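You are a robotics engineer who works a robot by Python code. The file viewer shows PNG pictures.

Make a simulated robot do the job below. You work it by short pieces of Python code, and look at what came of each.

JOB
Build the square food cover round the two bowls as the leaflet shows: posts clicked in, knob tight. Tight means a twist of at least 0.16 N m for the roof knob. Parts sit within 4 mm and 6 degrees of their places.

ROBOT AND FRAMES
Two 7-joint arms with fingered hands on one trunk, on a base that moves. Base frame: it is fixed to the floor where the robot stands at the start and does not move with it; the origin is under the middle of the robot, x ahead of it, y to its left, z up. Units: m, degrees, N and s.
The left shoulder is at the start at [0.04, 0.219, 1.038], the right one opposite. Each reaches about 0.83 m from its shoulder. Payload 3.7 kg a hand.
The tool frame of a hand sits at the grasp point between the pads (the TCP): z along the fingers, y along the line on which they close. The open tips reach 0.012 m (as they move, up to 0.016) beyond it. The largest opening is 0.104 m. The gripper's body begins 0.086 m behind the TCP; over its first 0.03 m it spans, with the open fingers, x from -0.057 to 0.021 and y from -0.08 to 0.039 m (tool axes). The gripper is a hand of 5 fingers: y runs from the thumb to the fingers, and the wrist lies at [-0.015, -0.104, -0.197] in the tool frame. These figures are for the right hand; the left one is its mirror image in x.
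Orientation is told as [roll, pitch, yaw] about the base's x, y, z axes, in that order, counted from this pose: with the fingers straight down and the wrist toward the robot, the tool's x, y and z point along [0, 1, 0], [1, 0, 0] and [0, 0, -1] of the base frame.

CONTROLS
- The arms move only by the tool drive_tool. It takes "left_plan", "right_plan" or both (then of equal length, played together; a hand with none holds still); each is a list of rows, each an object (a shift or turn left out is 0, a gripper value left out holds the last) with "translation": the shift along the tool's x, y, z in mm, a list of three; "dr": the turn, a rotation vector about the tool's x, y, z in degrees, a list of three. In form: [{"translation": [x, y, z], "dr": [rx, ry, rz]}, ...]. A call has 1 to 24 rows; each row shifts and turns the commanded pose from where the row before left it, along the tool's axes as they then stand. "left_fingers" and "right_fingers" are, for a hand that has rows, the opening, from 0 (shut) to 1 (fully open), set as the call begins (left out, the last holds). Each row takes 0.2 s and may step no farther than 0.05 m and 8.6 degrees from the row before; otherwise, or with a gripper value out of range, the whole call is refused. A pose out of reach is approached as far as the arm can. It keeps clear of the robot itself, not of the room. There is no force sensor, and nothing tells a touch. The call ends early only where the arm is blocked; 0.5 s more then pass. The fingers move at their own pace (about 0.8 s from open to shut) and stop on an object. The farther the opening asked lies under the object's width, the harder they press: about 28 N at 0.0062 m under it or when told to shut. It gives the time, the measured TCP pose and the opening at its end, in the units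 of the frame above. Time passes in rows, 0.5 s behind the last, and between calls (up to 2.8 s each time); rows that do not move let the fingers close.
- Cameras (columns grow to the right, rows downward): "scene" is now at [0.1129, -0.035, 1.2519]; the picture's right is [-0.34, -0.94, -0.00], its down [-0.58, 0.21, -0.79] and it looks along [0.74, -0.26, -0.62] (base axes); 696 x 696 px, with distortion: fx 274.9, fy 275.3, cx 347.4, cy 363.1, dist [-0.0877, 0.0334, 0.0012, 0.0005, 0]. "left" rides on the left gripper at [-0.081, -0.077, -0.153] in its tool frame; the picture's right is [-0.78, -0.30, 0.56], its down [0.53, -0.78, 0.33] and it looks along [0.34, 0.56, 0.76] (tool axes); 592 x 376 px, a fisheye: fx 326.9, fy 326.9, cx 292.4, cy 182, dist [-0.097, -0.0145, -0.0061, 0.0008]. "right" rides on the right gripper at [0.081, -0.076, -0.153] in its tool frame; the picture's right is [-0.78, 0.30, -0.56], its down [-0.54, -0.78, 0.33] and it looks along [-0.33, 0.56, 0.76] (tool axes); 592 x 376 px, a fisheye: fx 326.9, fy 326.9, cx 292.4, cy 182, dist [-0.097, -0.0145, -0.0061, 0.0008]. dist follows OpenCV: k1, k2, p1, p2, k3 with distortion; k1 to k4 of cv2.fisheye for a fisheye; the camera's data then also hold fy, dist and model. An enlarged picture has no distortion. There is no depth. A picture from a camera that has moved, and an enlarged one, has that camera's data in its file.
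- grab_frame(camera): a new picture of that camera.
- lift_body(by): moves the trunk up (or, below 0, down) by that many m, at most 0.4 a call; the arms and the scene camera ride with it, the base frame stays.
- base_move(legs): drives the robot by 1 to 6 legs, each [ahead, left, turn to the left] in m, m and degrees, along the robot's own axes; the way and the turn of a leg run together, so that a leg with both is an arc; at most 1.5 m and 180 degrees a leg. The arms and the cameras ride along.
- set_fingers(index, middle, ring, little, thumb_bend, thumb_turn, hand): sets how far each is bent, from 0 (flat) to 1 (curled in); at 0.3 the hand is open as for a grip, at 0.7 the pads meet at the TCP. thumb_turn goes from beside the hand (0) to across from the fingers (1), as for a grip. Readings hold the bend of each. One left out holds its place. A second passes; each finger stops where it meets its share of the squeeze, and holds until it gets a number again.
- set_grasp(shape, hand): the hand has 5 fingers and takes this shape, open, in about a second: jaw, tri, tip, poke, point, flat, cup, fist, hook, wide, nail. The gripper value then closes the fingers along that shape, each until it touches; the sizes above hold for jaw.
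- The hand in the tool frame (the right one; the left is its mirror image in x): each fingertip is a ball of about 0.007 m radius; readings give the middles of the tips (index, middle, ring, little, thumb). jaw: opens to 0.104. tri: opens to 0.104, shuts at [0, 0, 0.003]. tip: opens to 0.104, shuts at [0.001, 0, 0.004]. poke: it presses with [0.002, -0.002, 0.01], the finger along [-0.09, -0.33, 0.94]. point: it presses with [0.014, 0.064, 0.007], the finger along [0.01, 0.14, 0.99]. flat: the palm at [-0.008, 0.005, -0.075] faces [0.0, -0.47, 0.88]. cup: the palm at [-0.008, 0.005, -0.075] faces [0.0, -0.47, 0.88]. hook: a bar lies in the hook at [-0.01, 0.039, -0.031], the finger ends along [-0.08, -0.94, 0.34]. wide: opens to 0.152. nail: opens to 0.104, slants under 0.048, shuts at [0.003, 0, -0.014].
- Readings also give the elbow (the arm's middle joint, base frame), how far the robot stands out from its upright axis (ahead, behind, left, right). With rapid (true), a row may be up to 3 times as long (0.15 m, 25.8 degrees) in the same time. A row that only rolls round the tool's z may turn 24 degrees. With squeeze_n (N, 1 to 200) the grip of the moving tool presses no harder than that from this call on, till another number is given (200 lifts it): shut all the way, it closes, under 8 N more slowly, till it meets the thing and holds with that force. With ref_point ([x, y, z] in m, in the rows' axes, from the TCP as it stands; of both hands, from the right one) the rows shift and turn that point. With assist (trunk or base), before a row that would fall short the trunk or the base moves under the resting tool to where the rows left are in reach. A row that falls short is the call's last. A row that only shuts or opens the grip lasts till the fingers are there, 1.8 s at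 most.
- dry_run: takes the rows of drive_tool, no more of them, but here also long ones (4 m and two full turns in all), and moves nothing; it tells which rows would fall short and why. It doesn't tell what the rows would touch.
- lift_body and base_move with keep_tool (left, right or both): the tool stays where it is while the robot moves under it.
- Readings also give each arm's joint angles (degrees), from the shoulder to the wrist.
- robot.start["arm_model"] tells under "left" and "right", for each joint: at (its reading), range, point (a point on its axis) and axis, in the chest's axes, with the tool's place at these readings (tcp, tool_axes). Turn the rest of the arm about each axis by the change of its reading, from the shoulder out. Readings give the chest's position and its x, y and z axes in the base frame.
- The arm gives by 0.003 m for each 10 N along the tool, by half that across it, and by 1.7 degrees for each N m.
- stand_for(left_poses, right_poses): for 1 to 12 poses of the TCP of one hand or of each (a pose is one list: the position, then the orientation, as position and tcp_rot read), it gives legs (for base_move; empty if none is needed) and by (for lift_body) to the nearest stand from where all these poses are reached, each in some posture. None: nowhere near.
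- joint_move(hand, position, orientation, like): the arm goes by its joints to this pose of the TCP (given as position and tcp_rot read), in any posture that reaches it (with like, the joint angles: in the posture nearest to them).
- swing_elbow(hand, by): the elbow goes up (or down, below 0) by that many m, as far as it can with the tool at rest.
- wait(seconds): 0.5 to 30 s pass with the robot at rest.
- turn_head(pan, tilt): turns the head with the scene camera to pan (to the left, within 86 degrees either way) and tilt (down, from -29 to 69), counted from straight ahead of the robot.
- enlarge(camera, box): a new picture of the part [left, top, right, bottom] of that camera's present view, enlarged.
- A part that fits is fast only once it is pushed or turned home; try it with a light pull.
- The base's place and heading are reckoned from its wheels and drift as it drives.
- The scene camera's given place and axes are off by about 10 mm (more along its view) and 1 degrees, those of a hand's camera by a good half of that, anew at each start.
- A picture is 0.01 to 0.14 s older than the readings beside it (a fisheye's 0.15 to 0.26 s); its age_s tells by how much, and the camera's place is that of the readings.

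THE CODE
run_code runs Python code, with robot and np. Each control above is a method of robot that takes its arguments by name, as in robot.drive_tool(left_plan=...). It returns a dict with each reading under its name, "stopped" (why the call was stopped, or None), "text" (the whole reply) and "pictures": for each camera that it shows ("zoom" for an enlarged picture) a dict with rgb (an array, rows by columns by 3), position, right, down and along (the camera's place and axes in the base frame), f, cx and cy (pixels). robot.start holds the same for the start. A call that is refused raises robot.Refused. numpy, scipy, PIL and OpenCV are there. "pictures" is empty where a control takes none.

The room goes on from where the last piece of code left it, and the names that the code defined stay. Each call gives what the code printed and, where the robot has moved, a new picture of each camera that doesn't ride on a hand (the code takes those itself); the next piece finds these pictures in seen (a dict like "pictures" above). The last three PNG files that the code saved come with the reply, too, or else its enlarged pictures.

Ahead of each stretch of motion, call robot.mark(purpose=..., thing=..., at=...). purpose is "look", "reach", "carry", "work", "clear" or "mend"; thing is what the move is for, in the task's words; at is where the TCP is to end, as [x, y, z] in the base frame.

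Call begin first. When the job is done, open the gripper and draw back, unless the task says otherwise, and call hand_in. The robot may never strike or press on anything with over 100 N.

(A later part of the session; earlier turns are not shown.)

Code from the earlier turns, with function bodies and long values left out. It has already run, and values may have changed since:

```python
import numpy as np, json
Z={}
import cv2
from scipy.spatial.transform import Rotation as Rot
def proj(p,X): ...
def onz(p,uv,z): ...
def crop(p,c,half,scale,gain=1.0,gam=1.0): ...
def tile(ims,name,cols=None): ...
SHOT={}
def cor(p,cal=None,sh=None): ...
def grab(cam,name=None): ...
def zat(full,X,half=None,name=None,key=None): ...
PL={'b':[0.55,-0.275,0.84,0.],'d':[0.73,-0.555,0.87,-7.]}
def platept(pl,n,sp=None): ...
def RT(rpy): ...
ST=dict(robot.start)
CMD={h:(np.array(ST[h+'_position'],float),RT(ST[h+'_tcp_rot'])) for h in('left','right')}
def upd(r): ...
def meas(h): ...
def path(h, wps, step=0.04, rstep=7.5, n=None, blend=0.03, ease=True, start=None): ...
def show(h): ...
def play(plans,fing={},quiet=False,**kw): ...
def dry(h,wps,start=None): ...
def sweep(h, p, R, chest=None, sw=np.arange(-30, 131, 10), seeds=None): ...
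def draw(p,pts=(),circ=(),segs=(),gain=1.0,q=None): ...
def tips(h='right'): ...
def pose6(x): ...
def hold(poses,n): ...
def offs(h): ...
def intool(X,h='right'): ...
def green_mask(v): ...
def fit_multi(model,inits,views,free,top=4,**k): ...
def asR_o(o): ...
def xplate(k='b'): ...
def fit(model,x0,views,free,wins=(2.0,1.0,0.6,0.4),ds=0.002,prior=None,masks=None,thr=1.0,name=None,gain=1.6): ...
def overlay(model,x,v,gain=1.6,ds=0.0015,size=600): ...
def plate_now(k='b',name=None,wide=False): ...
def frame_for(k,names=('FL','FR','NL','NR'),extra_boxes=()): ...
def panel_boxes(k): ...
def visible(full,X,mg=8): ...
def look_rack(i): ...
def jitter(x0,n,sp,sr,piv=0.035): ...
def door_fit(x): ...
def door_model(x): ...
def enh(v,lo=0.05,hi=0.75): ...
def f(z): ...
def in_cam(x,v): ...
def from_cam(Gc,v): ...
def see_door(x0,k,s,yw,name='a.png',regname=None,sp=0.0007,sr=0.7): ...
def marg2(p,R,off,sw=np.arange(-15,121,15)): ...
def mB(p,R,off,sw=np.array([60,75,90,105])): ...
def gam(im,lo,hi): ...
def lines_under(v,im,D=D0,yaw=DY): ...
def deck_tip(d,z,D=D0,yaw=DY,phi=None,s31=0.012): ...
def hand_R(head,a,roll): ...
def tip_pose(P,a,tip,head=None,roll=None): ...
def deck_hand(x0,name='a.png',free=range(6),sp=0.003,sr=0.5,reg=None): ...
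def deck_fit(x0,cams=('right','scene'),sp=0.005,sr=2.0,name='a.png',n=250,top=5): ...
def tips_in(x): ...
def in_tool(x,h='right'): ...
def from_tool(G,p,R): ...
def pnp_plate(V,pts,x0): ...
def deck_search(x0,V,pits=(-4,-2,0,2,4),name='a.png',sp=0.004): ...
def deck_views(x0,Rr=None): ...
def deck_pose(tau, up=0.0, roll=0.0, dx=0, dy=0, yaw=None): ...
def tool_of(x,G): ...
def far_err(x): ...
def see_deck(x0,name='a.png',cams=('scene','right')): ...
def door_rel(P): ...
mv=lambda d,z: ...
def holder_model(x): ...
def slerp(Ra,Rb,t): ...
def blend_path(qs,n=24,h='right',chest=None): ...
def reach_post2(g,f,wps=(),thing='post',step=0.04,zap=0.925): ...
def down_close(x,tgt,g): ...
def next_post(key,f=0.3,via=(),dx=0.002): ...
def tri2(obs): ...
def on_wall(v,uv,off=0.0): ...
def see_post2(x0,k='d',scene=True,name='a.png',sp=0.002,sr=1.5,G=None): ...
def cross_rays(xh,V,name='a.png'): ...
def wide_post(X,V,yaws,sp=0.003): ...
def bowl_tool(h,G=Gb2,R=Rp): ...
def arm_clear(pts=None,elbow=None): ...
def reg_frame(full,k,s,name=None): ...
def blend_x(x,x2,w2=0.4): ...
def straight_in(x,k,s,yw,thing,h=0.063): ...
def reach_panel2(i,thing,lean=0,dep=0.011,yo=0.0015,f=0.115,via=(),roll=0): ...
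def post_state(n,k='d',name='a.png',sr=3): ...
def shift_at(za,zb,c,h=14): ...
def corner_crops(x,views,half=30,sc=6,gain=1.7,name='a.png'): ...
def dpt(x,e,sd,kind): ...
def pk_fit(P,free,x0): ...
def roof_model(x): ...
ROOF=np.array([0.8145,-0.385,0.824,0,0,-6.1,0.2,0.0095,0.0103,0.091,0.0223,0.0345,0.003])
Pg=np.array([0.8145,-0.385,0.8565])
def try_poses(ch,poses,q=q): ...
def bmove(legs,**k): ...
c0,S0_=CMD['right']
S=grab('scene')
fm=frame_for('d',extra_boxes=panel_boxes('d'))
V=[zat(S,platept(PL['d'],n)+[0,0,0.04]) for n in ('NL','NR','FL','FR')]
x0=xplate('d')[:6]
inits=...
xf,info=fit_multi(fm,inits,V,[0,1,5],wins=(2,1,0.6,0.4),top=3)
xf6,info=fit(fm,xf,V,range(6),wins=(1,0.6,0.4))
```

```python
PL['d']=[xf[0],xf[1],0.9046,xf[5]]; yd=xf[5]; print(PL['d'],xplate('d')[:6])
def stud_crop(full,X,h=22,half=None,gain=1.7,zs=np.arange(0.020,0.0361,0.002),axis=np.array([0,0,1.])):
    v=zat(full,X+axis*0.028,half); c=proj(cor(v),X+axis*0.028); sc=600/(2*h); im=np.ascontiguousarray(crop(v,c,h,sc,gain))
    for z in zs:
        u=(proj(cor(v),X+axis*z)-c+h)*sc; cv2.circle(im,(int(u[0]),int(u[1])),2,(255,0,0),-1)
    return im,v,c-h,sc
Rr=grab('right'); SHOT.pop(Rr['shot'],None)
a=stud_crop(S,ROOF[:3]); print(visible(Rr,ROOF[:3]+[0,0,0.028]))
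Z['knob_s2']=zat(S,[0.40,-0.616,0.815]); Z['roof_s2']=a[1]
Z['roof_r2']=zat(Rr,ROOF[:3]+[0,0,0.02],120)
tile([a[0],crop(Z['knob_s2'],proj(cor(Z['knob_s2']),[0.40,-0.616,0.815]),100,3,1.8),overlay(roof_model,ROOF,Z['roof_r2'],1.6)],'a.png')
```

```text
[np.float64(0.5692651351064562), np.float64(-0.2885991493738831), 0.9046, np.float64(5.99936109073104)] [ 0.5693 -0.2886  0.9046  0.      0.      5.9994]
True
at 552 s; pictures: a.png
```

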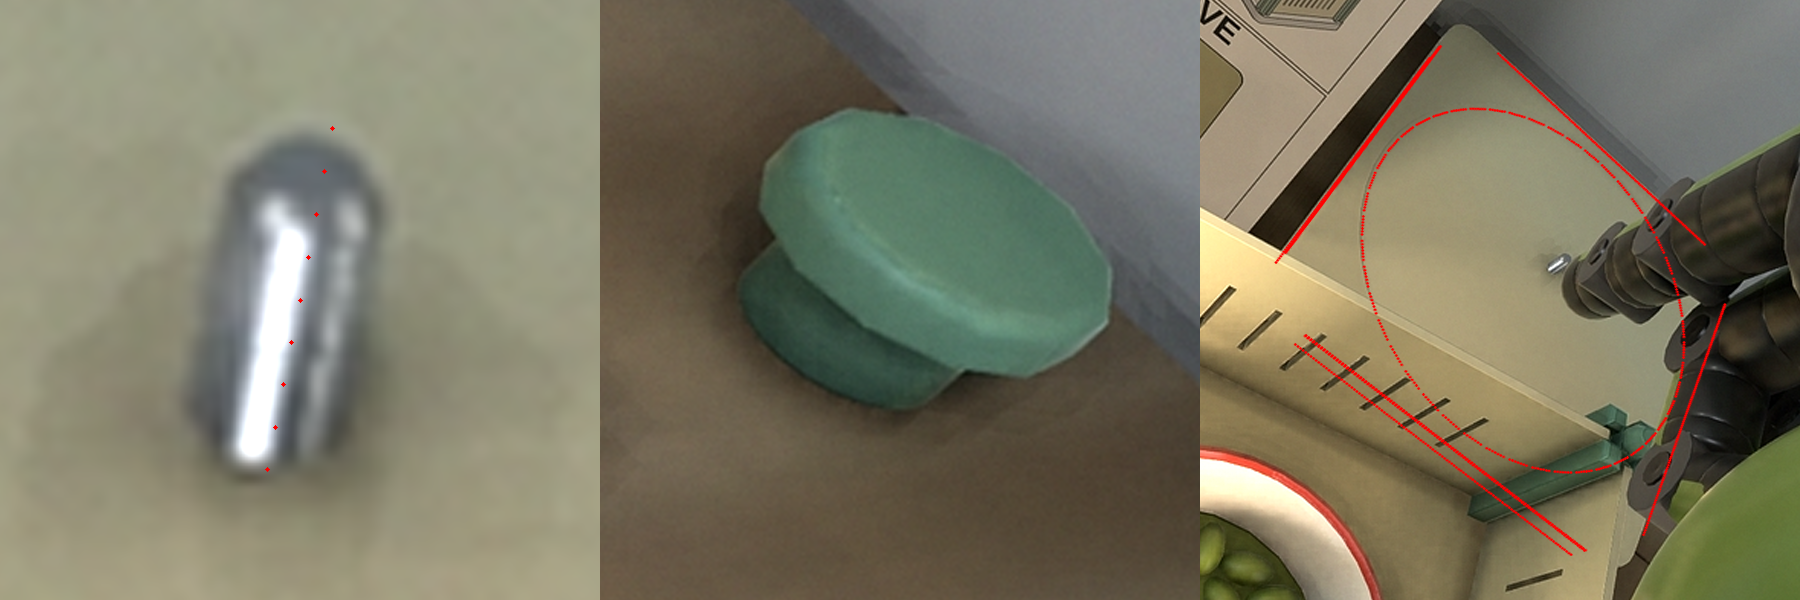

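```python
ROOF[:2]+=[0.0003,0.0006]; Pg=ROOF[:3]+[0,0,0.0325]; Rg=RT([0,0,-6])
hv=Pg+[0.001,0.001,0.02]
wps=[([0.77,-0.370,1.035],Rg),(np.r_[hv[:2],0.97],Rg),(hv,Rg)]
r=dry('right',wps+[(Pg,Rg)])
if 'every row is in reach' in r['text']:
    play({'right':hold(path('right',wps,step=0.035,blend=0.04),3)},{'right':0.22},squeeze_n=15); print(ST['right_elbow'],ST['right_joint angles'],arm_clear())
    S=grab('scene'); Rr=grab('right'); SHOT.pop(S['shot'],None); SHOT.pop(Rr['shot'],None)
    ps=zat(S,Pg); pr=zat(Rr,Pg,60); tp=tips()
    tile([crop({'rgb':draw(ps,[ROOF[:3]+[0,0,0.0345]],[(tp[i],.007) for i in(0,4)],gain=1.8)},(348,330),120,2.5),draw(pr,[ROOF[:3]+[0,0,0.0345]],[(tp[i],.007) for i in(0,4)],gain=1.6),np.clip(Rr['rgb']*1.5,0,255).astype(np.uint8)],'a.png')
```

```text
every row is in reach
right fingertips at the last pose, as now bent (base frame): [[0.866, -0.395, 0.852], [0.804, -0.398, 0.902], [0.799, -0.413, 0.911], [0.798, -0.424, 0.917], [0.75, -0.383, 0.854]]
t=556.7 right pos [ 0.8106 -0.3876  0.8734] rot [0.3, -0.1, -5.9] gap 0.0222 | meas-cmd mm [-5.2 -4.2 -3.1] deg [ 0.29 -0.13  0.1 ] stopped None
[0.4086, -0.3948, 1.0595] [67.4, 46.2, -57.5, 55.8, 61.4, -57.3, 12.1] {'NL': 0.201, 'NR': 0.083, 'FL': 0.219, 'FR': 0.093}
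at 557 s; pictures: scene, a.png
```

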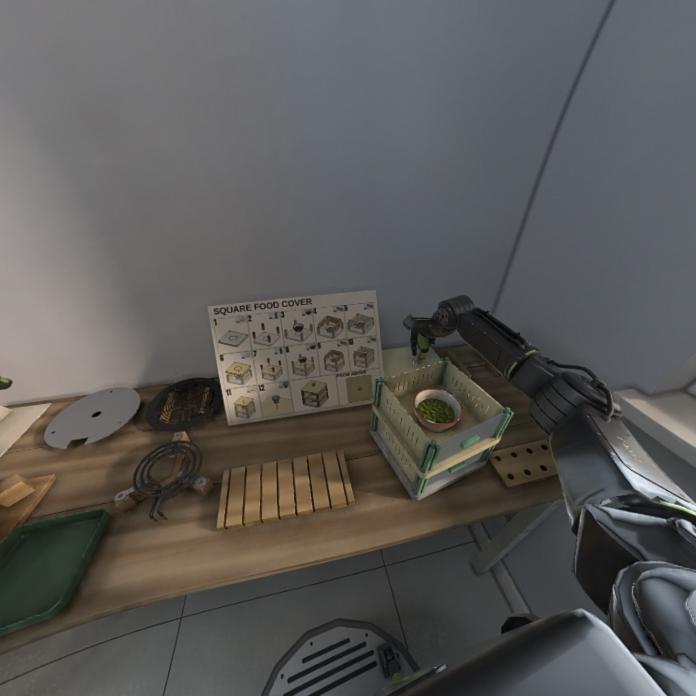

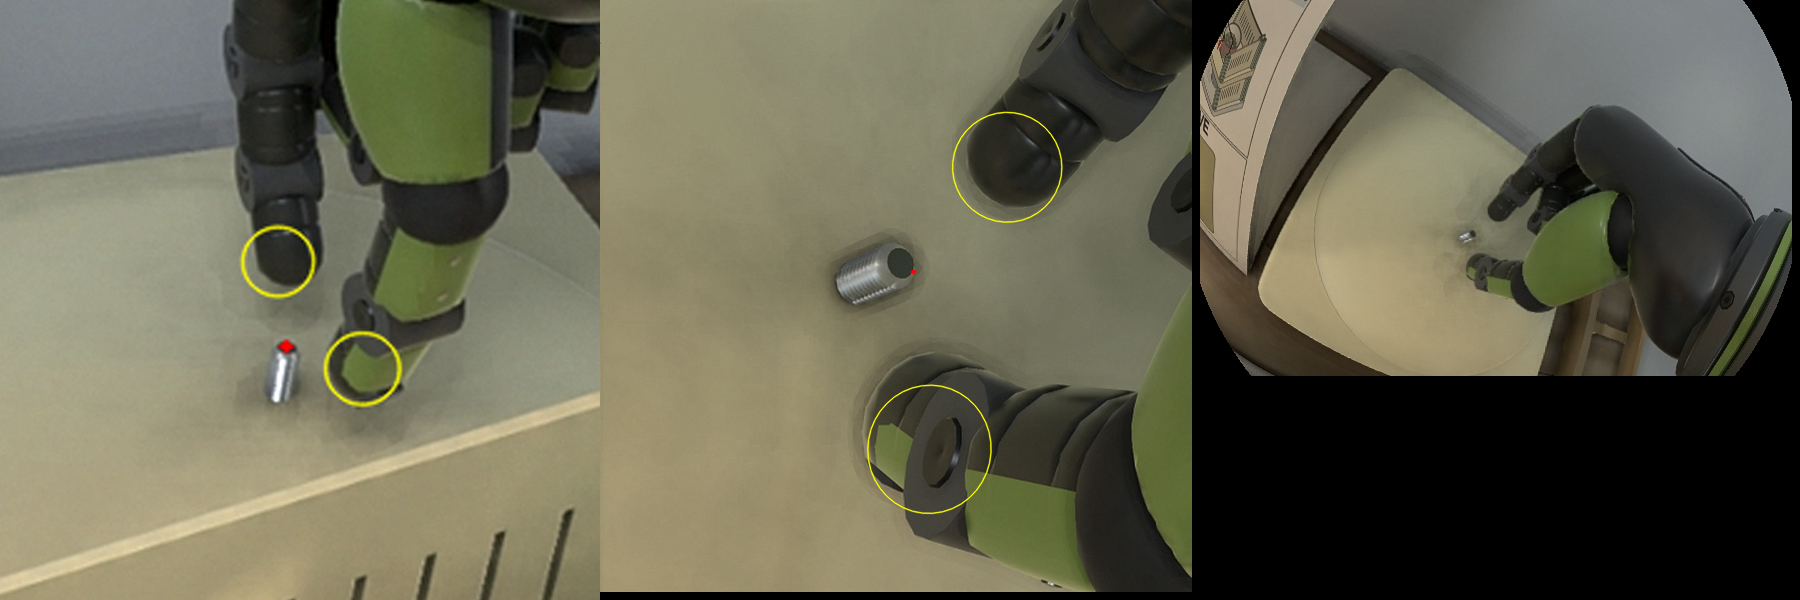

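```python
def roof_hand(x0,name='a.png',free=range(6),n=150,sp=0.002,sr=0.6,pri=None,reg=None):
    Rr=grab('right'); SHOT.pop(Rr['shot'],None)
    if reg: reg(Rr)
    Ro,t=pose6(x0); V=[zat(Rr,t+Ro@[0,0,0.02],185)]+[zat(Rr,t+Ro@[sx*0.08,0.085,0.01],75) for sx in(1,-1) if visible(Rr,t+Ro@[sx*0.08,0.085,0.01])]
    x,info=fit_multi(roof_model,jitter(x0,n,sp,sr,0.028),V,free,wins=(3,2,1,0.6,0.4),thr=0.6,top=4,prior=pri); print('hand fit',((x[:3]-x0[:3])*1e3).round(1),x[3:6].round(2),info['med'],info['score'],info['n'])
    Ro,t=pose6(x); sc=stud_crop(Rr,t,h=70,half=49,gain=1.5,axis=Ro[:,2])
    print('stud contact point in tool',(intool(t+Ro@[0,0,0.029])*1e3).round(1))
    if name: tile([overlay(roof_model,x,v,1.6) for v in V[:2]]+[sc[0]],name)
    return x,Rr,sc
xh,Rr,sc=roof_hand(ROOF)
print('readings: stud in tool',(intool(ROOF[:3]+[0,0,0.029])*1e3).round(1),ST['right_fingertips'][0],ST['right_fingertips'][4])
```

```text
hand fit [ 0.5  2.1 -0.1] [-0.23 -0.29 -6.16] 0.094 0.24 [634, 140, 235]
stud contact point in tool [ 5.8  4.  20.5]
readings: stud in tool [ 3.5  3.8 20.4] [0.001, 0.018, 0.0043] [-0.0003, -0.0199, 0.0032]
at 557 s; pictures: a.png
```

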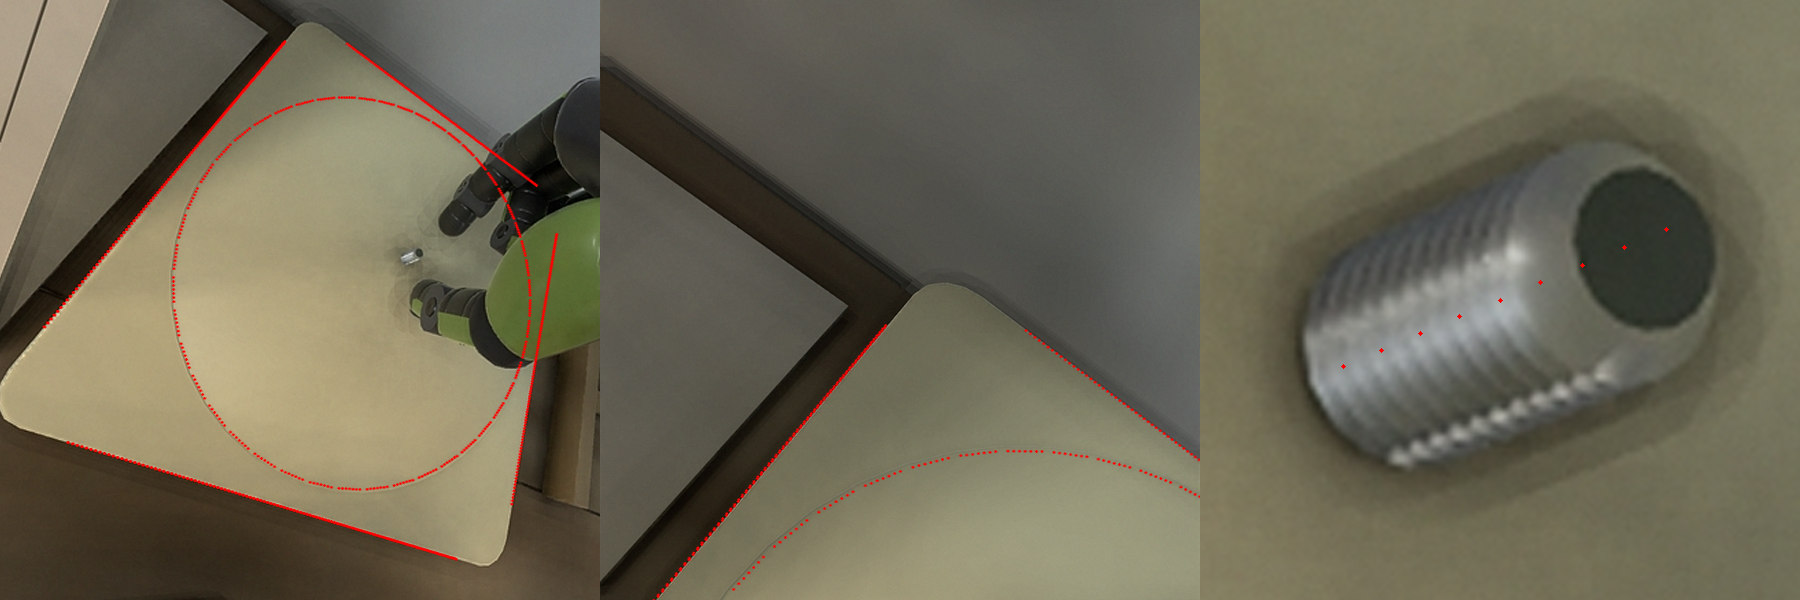

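```python
p,R=meas('right'); c0,S0_=CMD['right']; d=R@np.array([0.0043,0.0044,0.0150])
ps_=path('right',[(c0+d*[1,1,0.4],S0_),(c0+d,S0_)],step=0.006,blend=0.002)
play({'right':hold(ps_,2)}); print(ST['right_elbow'],arm_clear())
xh,Rr,sc=roof_hand(xh,name=None,n=60,sp=0.001,sr=0.3)
print('readings: stud in tool',(intool(ROOF[:3]+[0,0,0.029])*1e3).round(1),ST['right_fingertips'][0],ST['right_fingertips'][4])
def pinch_view(X,name='a.png'):
    S=grab('scene'); Rr=grab('right'); SHOT.pop(S['shot'],None); SHOT.pop(Rr['shot'],None)
    ps=zat(S,X); pr=zat(Rr,X,49); tp=tips()
    a=draw(ps,[],[],gain=1.9); c=proj(cor(ps),X); A=np.ascontiguousarray(crop({'rgb':a},c,75,5)); 
    for i in(0,4):
        u=(proj(cor(ps),tp[i])-c+75)*5; cv2.drawMarker(A,(int(u[0]),int(u[1])),(255,255,0),cv2.MARKER_CROSS,12,1)
    B=cv2.resize(draw(pr,[],[(tp[i],.007) for i in(0,4)],[[tp[0],tp[4]]],gain=1.7),(750,750)); tile([A,B],name); return ps,pr
ps,pr=pinch_view(ROOF[:3]+[0,0,0.03])
```

```text
t=558.0 right pos [ 0.8172 -0.3841  0.859 ] rot [0.3, -0.1, -5.9] gap 0.0222 | meas-cmd mm [-3.5 -4.6 -2.5] deg [ 0.29 -0.13  0.1 ] stopped None
[0.4162, -0.3865, 1.0555] {'NL': 0.192, 'NR': 0.076, 'FL': 0.21, 'FR': 0.079}
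hand fit [ 0.2  0.6 -0.2] [-0.28 -0.56 -6.01] 0.098 0.234 [614, 120, 203]
stud contact point in tool [ 2.3 -2.2  6.3]
readings: stud in tool [-0.6 -2.4  6. ] [0.001, 0.018, 0.0043] [-0.0003, -0.0199, 0.0032]
at 558 s; pictures: scene, a.png
```

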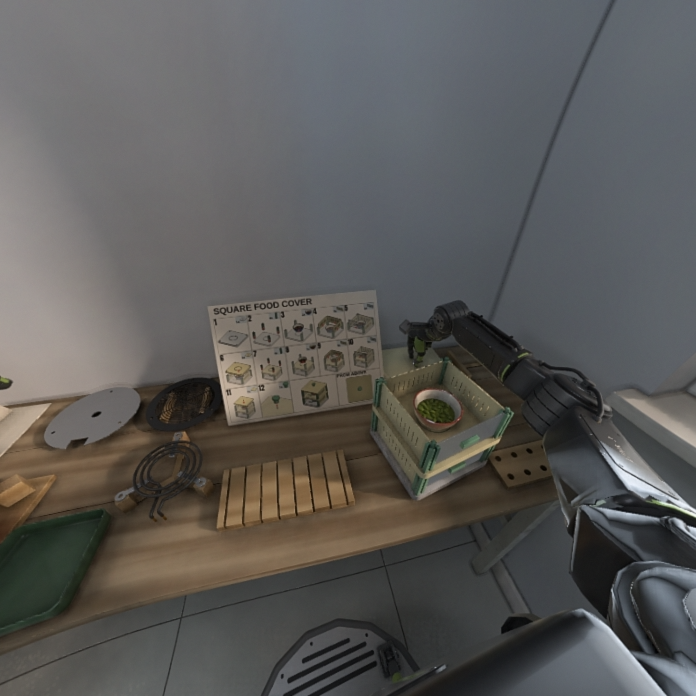

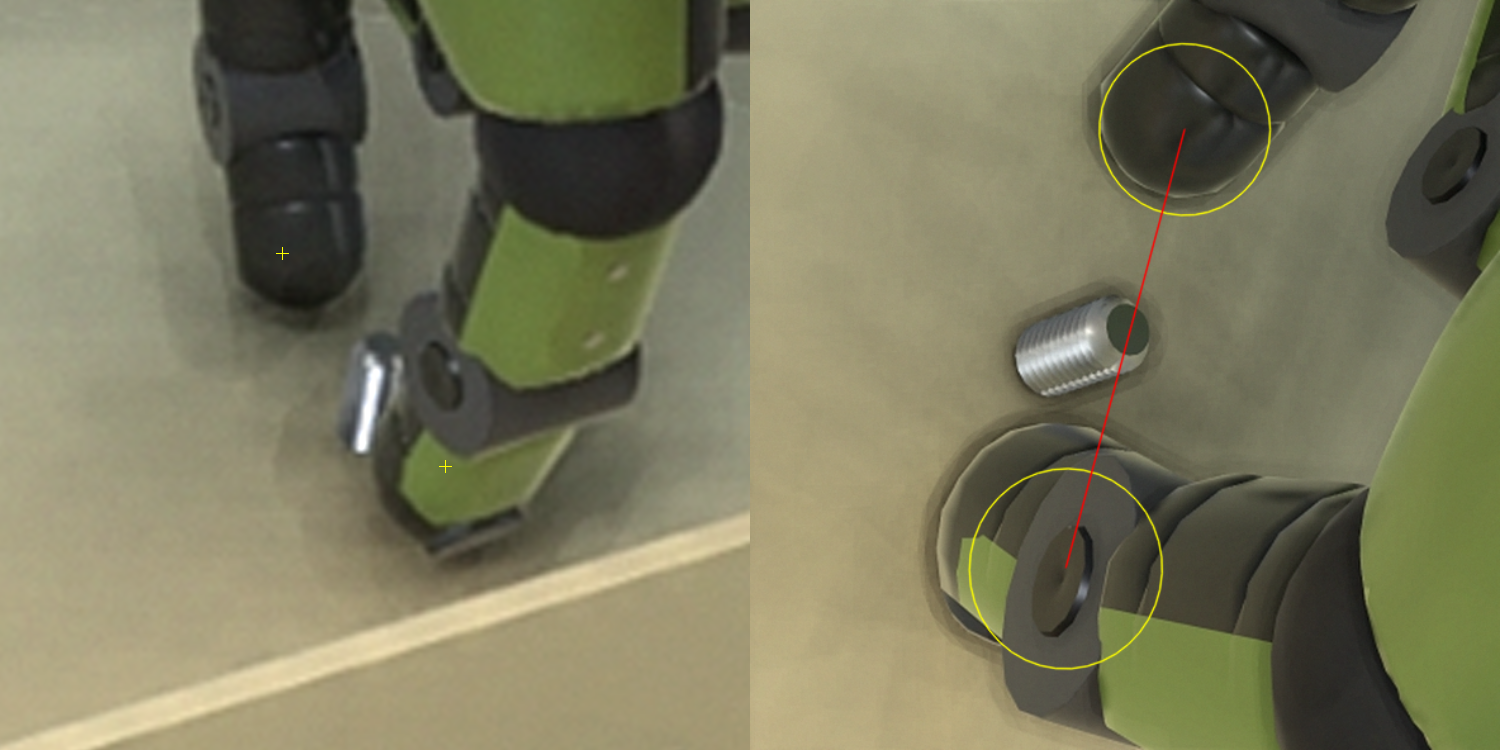

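```python
p,R=meas('right'); c0,S0_=CMD['right']; o0=offs('right')[0].copy(); c1=c0+R@np.array([0.0016,-0.0022,0.0028])
play({'right':[(c1,S0_)]}); print('give',((offs('right')[0]-o0)*1e3).round(1),ST['right_fingertips'][0],ST['right_fingertips'][4])
xh,Rr,sc=roof_hand(xh,name=None,n=60,sp=0.001,sr=0.3)
m=intool(xh[:3]+pose6(xh)[0]@[0,0,0.029]); 
if abs(m[0]-0.001)<0.0016 and m[2]<0.0055:
    play({'right':[(c1,S0_)]},{'right':0.0},squeeze_n=28); print(ST['right_fingertips'][0],ST['right_fingertips'][4],ST['right_bend'])
    xh,Rr,sc=roof_hand(xh,name=None,n=60,sp=0.001,sr=0.3)
ps,pr=pinch_view(ROOF[:3]+[0,0,0.03])
```

```text
t=558.7 right pos [ 0.815  -0.3821  0.8596] rot [0.3, -0.2, -5.9] gap 0.0225 | meas-cmd mm [-3.6 -4.4  0.9] deg [ 0.28 -0.23  0.1 ] stopped None
give [-0.2  0.2  3.4] [0.0005, 0.0173, 0.0039] [-0.0002, -0.0195, 0.0029]
hand fit [-0.5 -0.2 -0.2] [-0.18 -0.44 -6.08] 0.102 0.234 [614, 123, 205]
stud contact point in tool [ 0.2 -0.2  7.1]
at 559 s; pictures: scene, a.png
```

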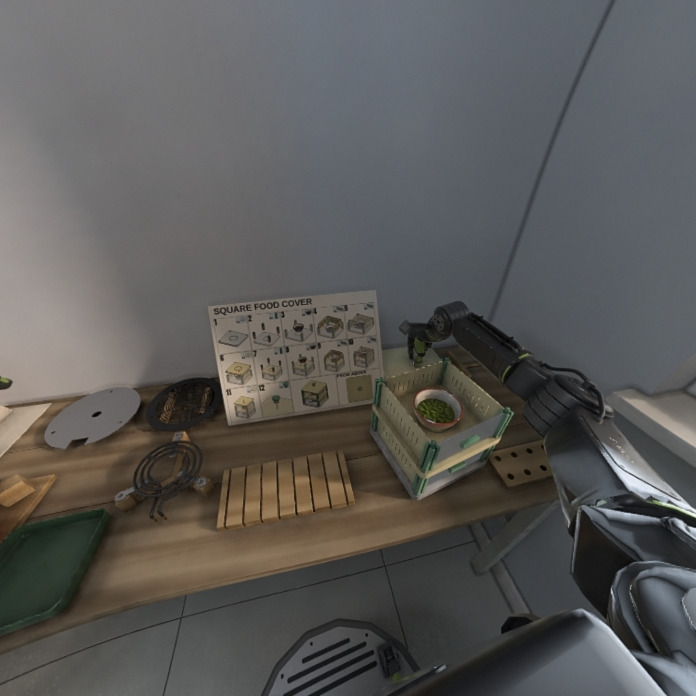

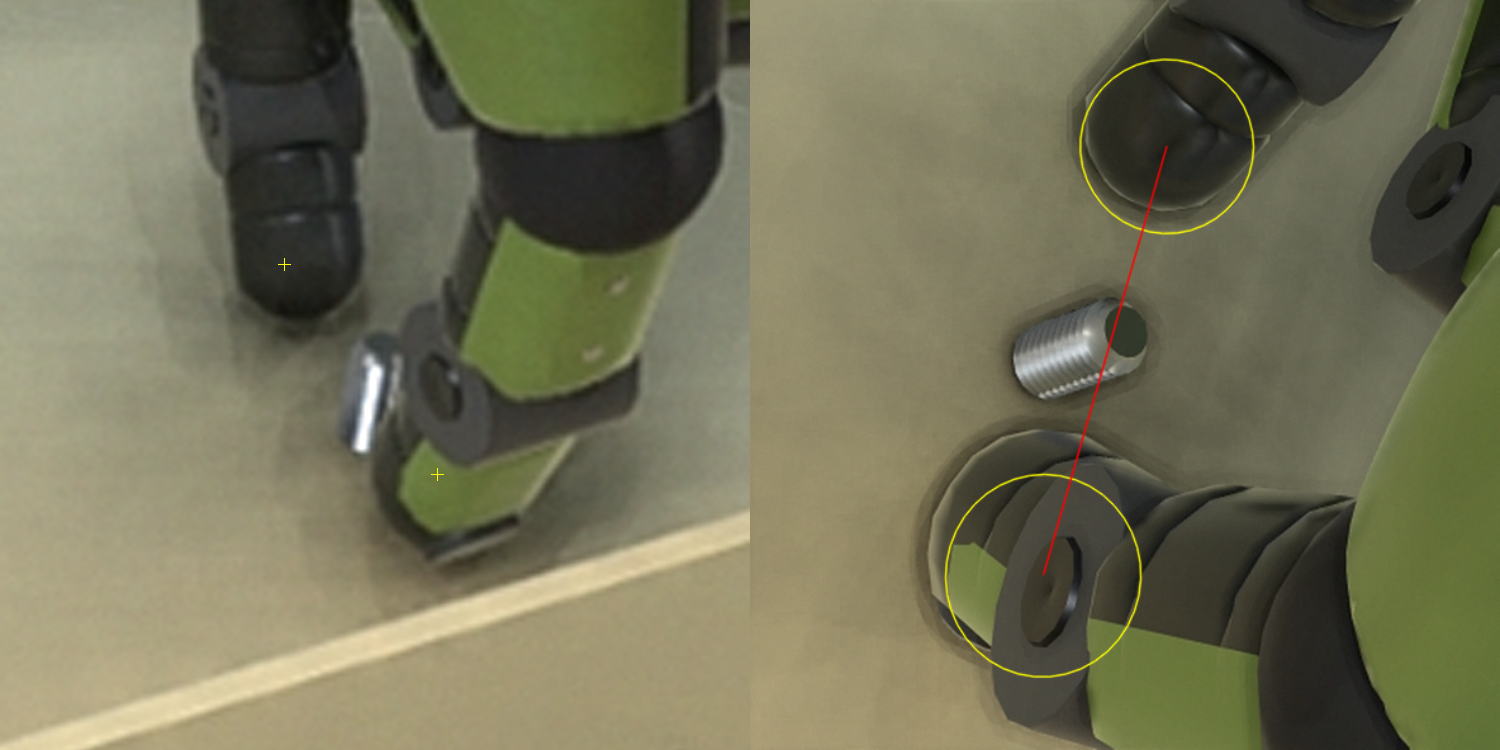

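```python
c2=c1+[0,0,-0.002]; play({'right':[(c2,S0_)]}); print('give',((offs('right')[0]-o0)*1e3).round(1),ST['right_fingertips'][0],ST['right_fingertips'][4],ST['right_joint angles'])
xh,Rr,sc=roof_hand(xh,name=None,n=60,sp=0.001,sr=0.3)
ps,pr=pinch_view(ROOF[:3]+[0,0,0.03])
```

```text
t=559.4 right pos [ 0.8152 -0.3816  0.8594] rot [0.5, -0.4, -5.9] gap 0.0232 | meas-cmd mm [-3.4 -3.9  2.7] deg [ 0.46 -0.45  0.1 ] stopped None
give [0.  0.7 5.2] [0.0005, 0.0173, 0.0039] [-0.0002, -0.0195, 0.0029] [66.2, 44.6, -57.5, 54.0, 60.7, -55.2, 12.1]
hand fit [-0.6 -0.8 -0.6] [-0.19 -0.45 -6.05] 0.097 0.232 [615, 120, 207]
stud contact point in tool [-1.2 -0.9  7.5]
at 559 s; pictures: scene, a.png
```

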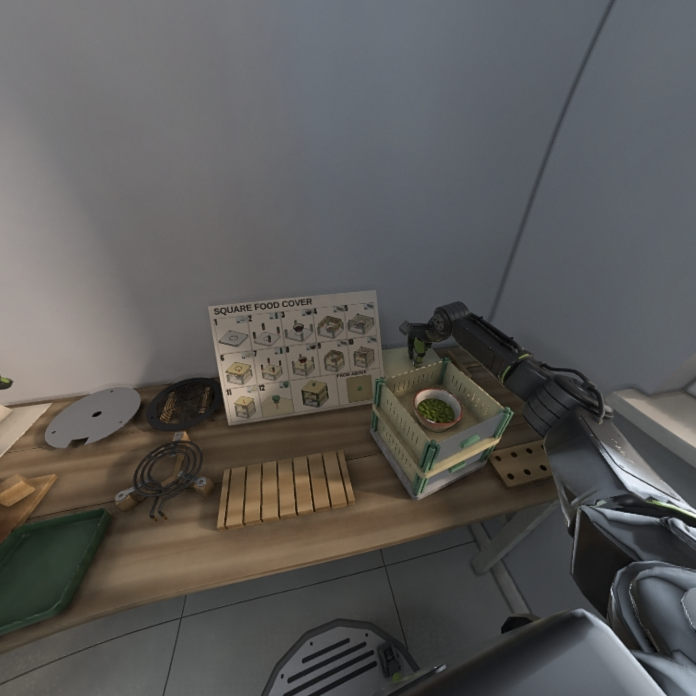

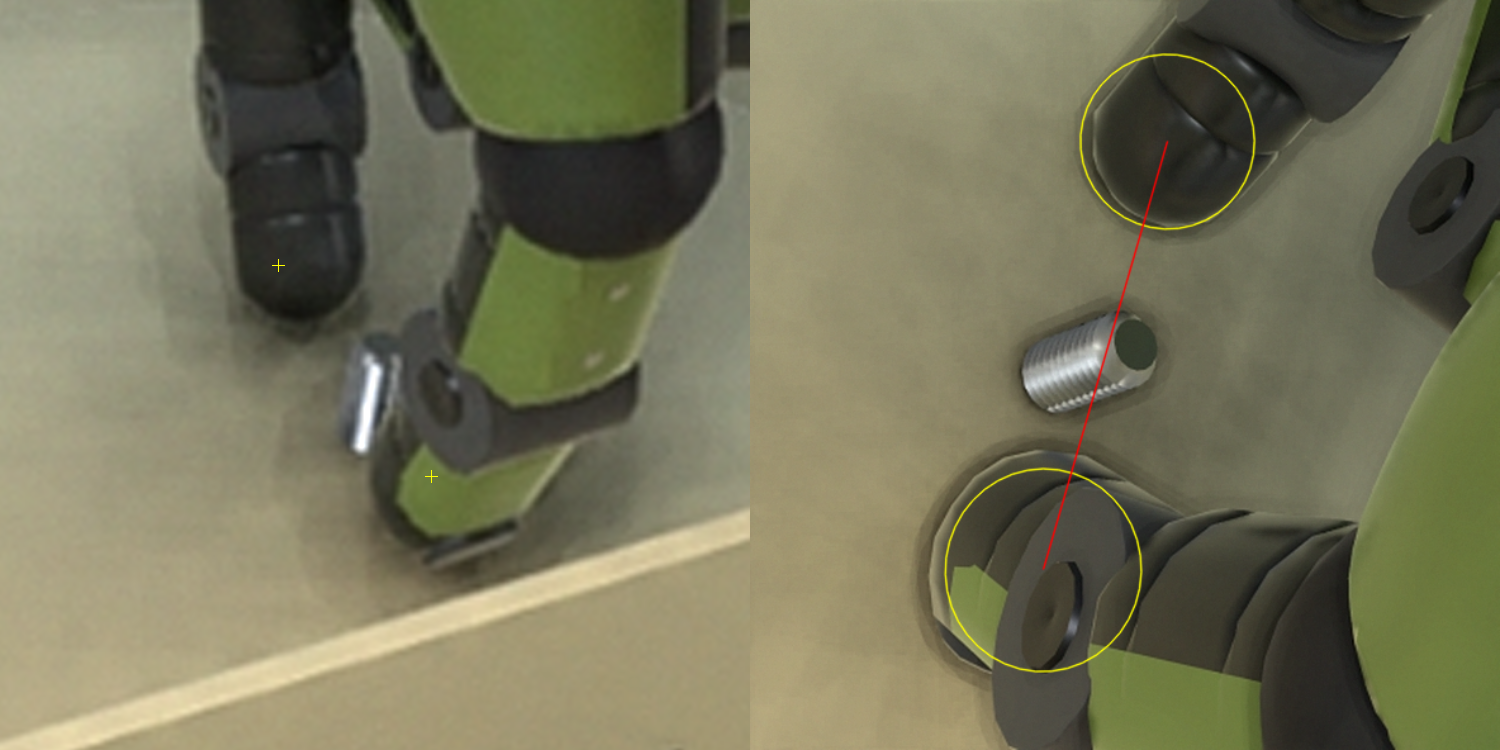

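```python
X=ROOF[:3]+[0,0,0.03]
cs=proj(cor(ps),X); A=crop(ps,cs+[4,-3],40,12,2.6,0.8); B=crop(pr,(296,296),296,960/592,2.4,0.8)
tile([A,B],'a.png'); print(cs,(proj(cor(ps),X+[0.001,0,0])-cs)*12,(proj(cor(ps),X+[0,0.001,0])-cs)*12,(proj(cor(ps),X+[0,0,0.001])-cs)*12)
ch=proj(cor(pr),X); print([( (proj(cor(pr),X+d)-ch)*960/592).round(1) for d in np.eye(3)*1e-3])
```

```text
[341.2079 349.6716] [-11.6988 -13.7504] [-21.0304   4.5554] [  3.5579 -18.6861]
[array([  3.2, -15.2]), array([-13.3,  -6.2]), array([ 9.4, -3.5])]
at 559 s; pictures: a.png
```

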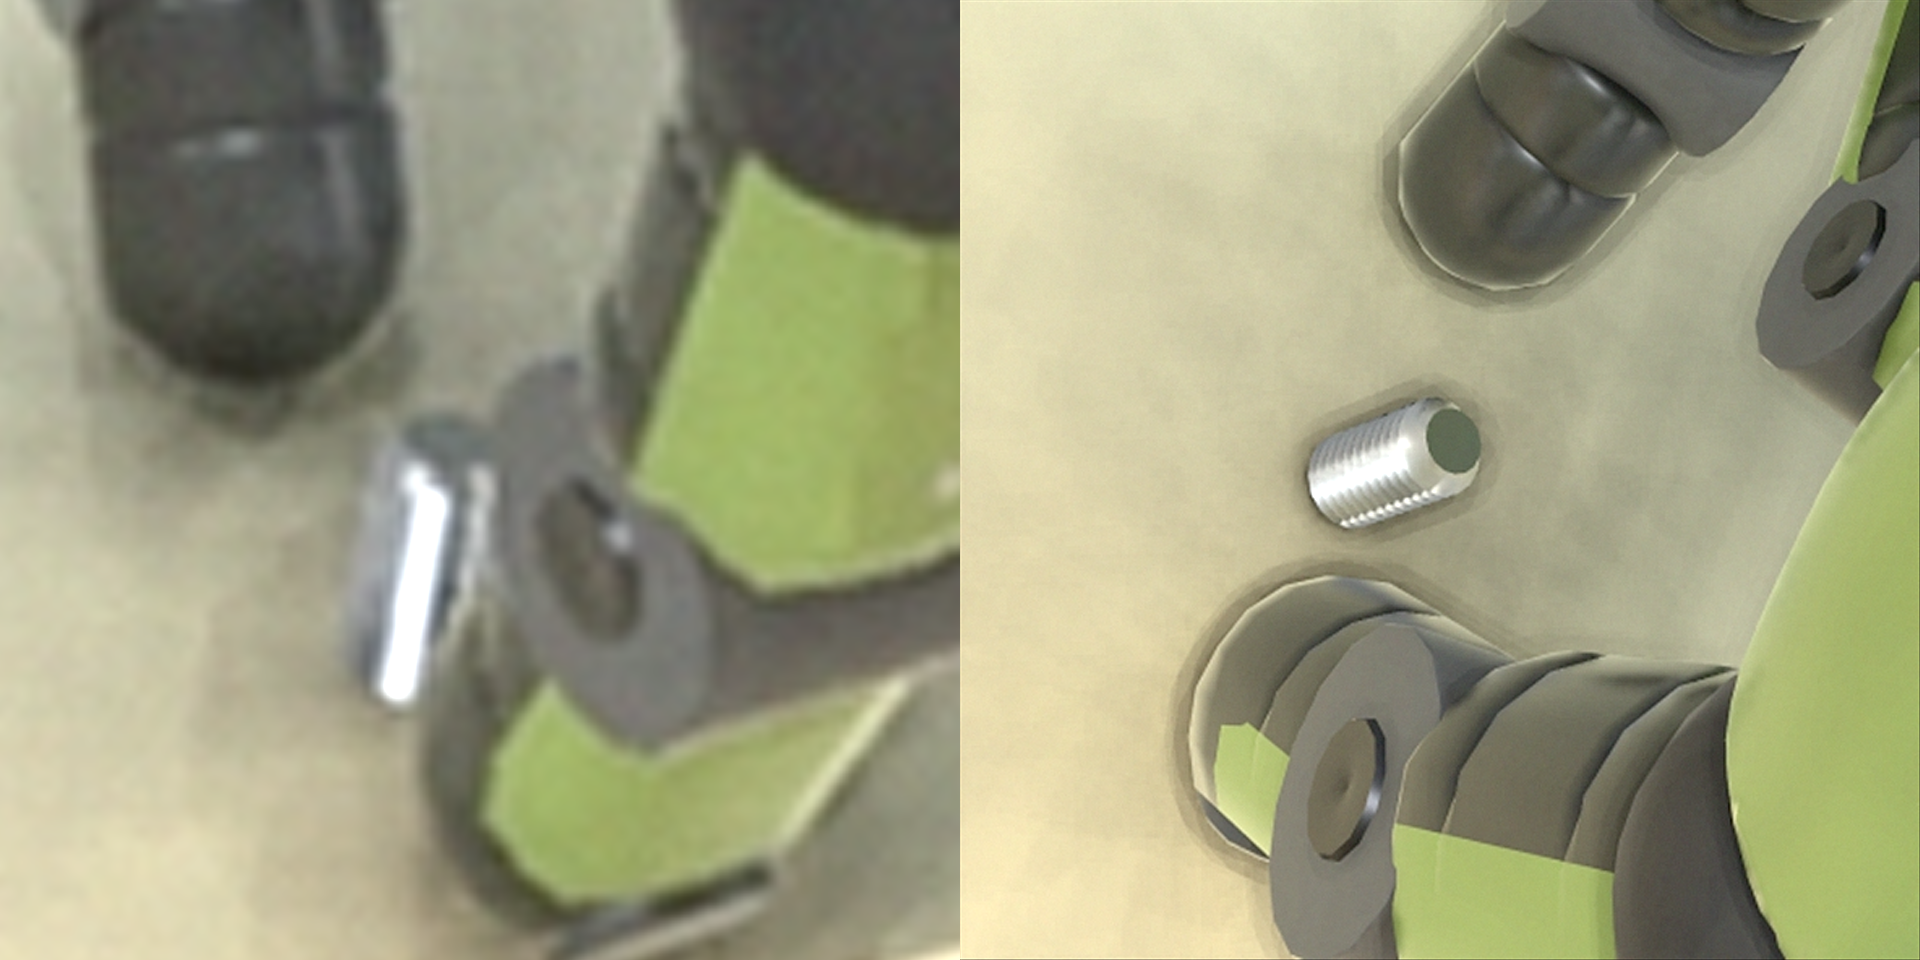

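```python
p,R=meas('right'); T=tips()[4]; c0,S0_=CMD['right']; Ry=Rot.from_rotvec(S0_[:,0]*np.radians(4)).as_matrix()
pd_=T+Ry@(p-T)+S0_[:,1]*-0.0010; c1=np.r_[(pd_-offs('right')[0])[:2],pd_[2]-o0[2]-0.0022]; R1=Ry@S0_
print(c0,c1)
play({'right':[((c0+c1)/2+[0,0,0.001],slerp(S0_,R1,0.5) if False else Rot.from_rotvec(S0_[:,0]*np.radians(2)).as_matrix()@S0_),(c1,R1)]}); print(tips()[[0,4]])
xh,Rr,sc=roof_hand(xh,name=None,n=60,sp=0.001,sr=0.3)
def pinch_view2(X,name='a.png'):
    S=grab('scene'); Rr=grab('right'); SHOT.pop(S['shot'],None); SHOT.pop(Rr['shot'],None)
    ps=zat(S,X); pr=zat(Rr,X,49); cs=proj(cor(ps),X)
    tile([crop(ps,cs+[4,-3],40,12,2.6,0.8),crop(pr,(296,296),296,960/592,2.2,0.8)],name); return ps,pr
ps,pr=pinch_view2(ROOF[:3]+[0,0,0.03])
```

```text
[ 0.8186 -0.3777  0.8567] [ 0.8178 -0.3776  0.8584]
t=560.3 right pos [ 0.8133 -0.3818  0.8612] rot [0.1, 3.5, -6.0] gap 0.0247 | meas-cmd mm [-4.5 -4.2  2.8] deg [ 0.05 -0.51 -0.01] stopped None
[[ 0.8334 -0.3838  0.8562]
 [ 0.7937 -0.3799  0.8595]]
hand fit [ 0.2 -0.1  0.6] [-0.36 -0.56 -6.07] 0.093 0.232 [607, 119, 212]
stud contact point in tool [-0.7  1.8  8.6]
at 560 s; pictures: scene, a.png
```

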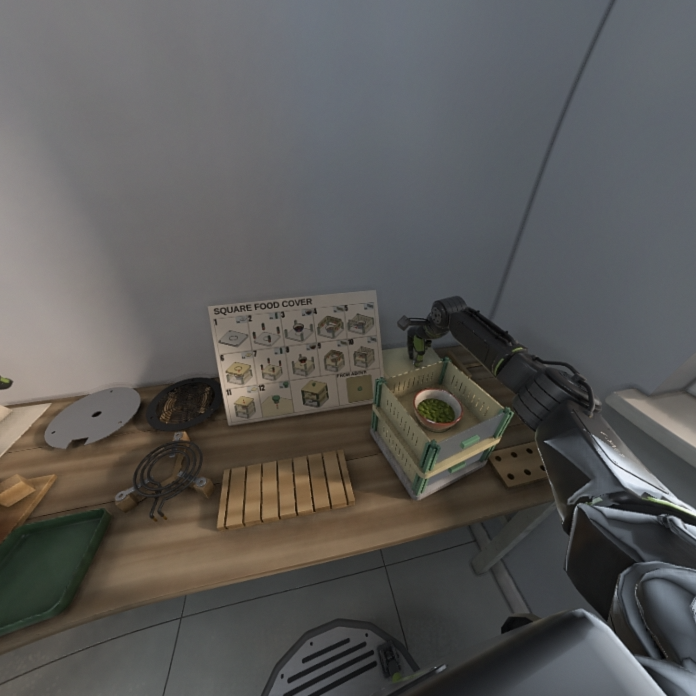

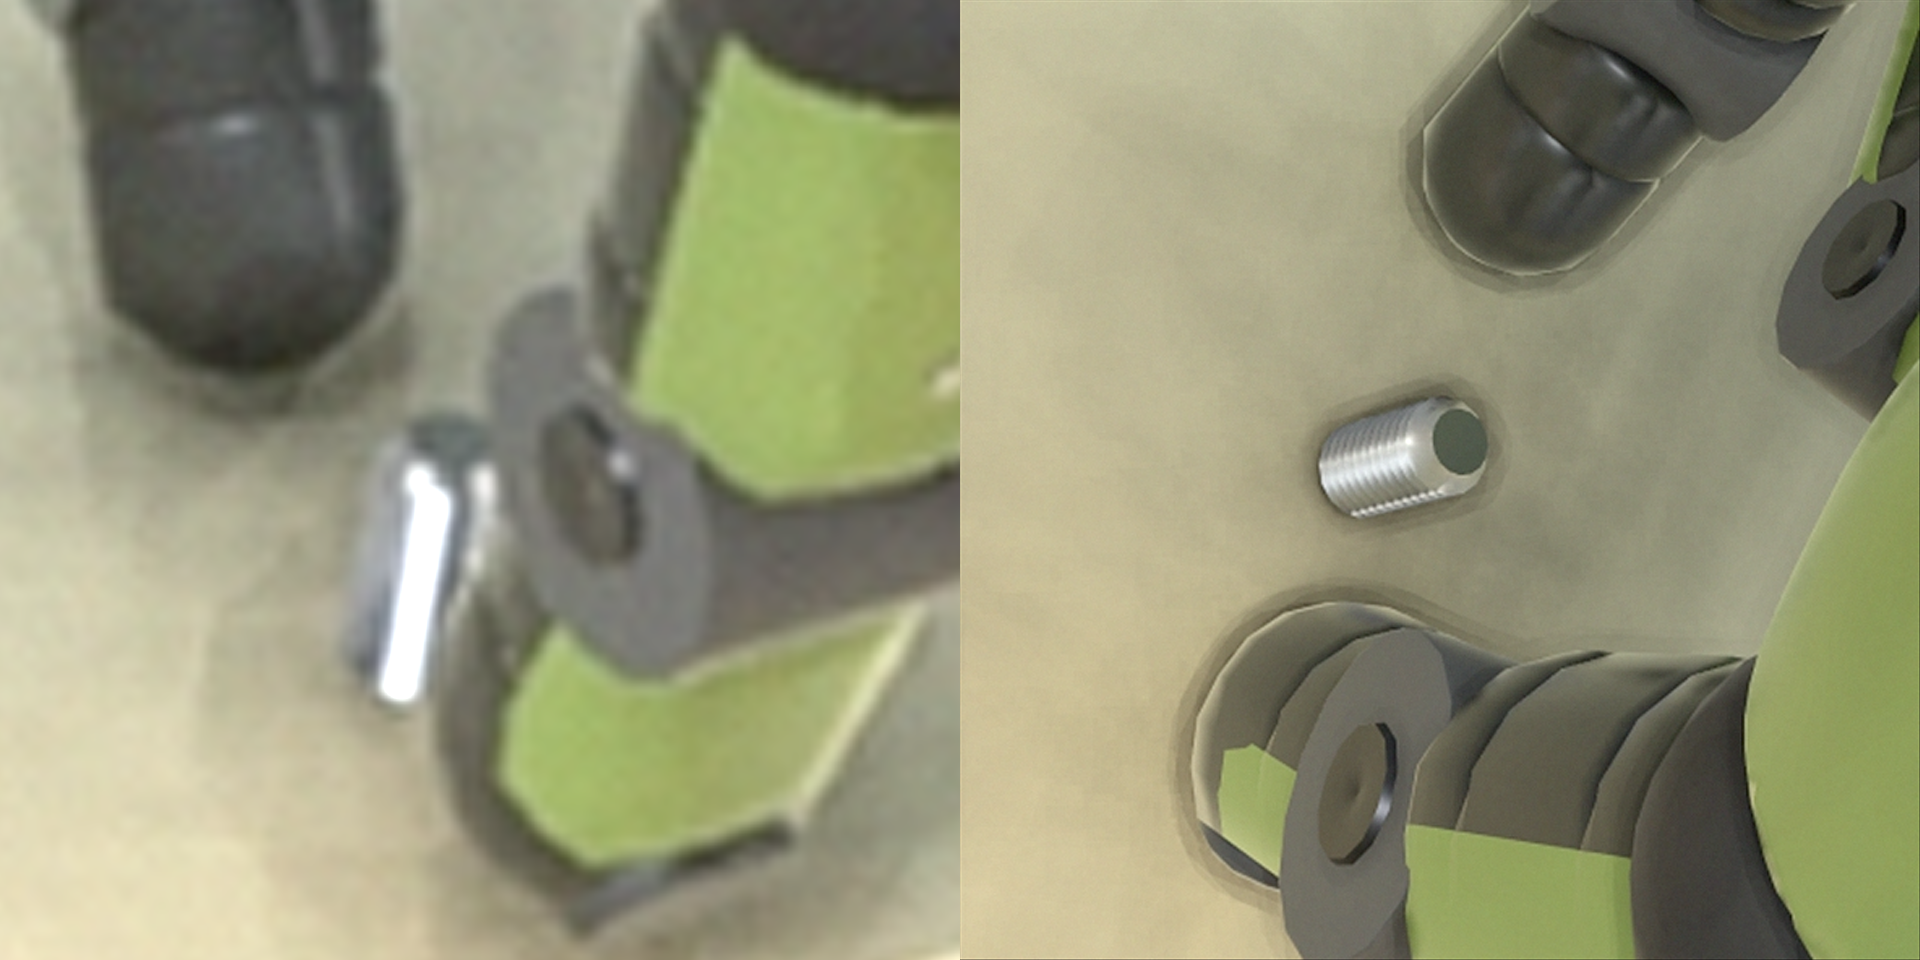

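```python
p,R=meas('right'); T=tips()[0]; c0,S0_=CMD['right']; Ry=Rot.from_rotvec(S0_[:,0]*np.radians(-4.5)).as_matrix()
pd_=T+Ry@(p-T)+S0_[:,1]*0.0008; c1=np.r_[(pd_-offs('right')[0])[:2],pd_[2]-o0[2]-0.0028]; R1=Ry@S0_
print(c0,c1)
play({'right':[((c0+c1)/2+[0,0,0.0005],Rot.from_rotvec(S0_[:,0]*np.radians(-2.25)).as_matrix()@S0_),(c1,R1)]}); print(tips()[[0,4]],ST['right_fingertips'][0],ST['right_fingertips'][4])
xh,Rr,sc=roof_hand(xh,name=None,n=60,sp=0.001,sr=0.3)
ps,pr=pinch_view2(ROOF[:3]+[0,0,0.03])
```

```text
[ 0.8178 -0.3776  0.8584] [ 0.8183 -0.3776  0.8593]
t=561.0 right pos [ 0.8135 -0.3822  0.8588] rot [0.0, -0.8, -6.1] gap 0.024 | meas-cmd mm [-4.8 -4.6 -0.5] deg [-0.03 -0.3  -0.1 ] stopped None
[[ 0.833  -0.3846  0.8555]
 [ 0.7941 -0.3803  0.8556]] [-0.0003, 0.0196, 0.0036] [-0.0002, -0.0195, 0.0029]
hand fit [ 1.5  1.2 -1.1] [-0.38 -2.26 -5.98] 0.087 0.23 [607, 124, 205]
stud contact point in tool [1.  1.4 7.5]
at 561 s; pictures: scene, a.png
```

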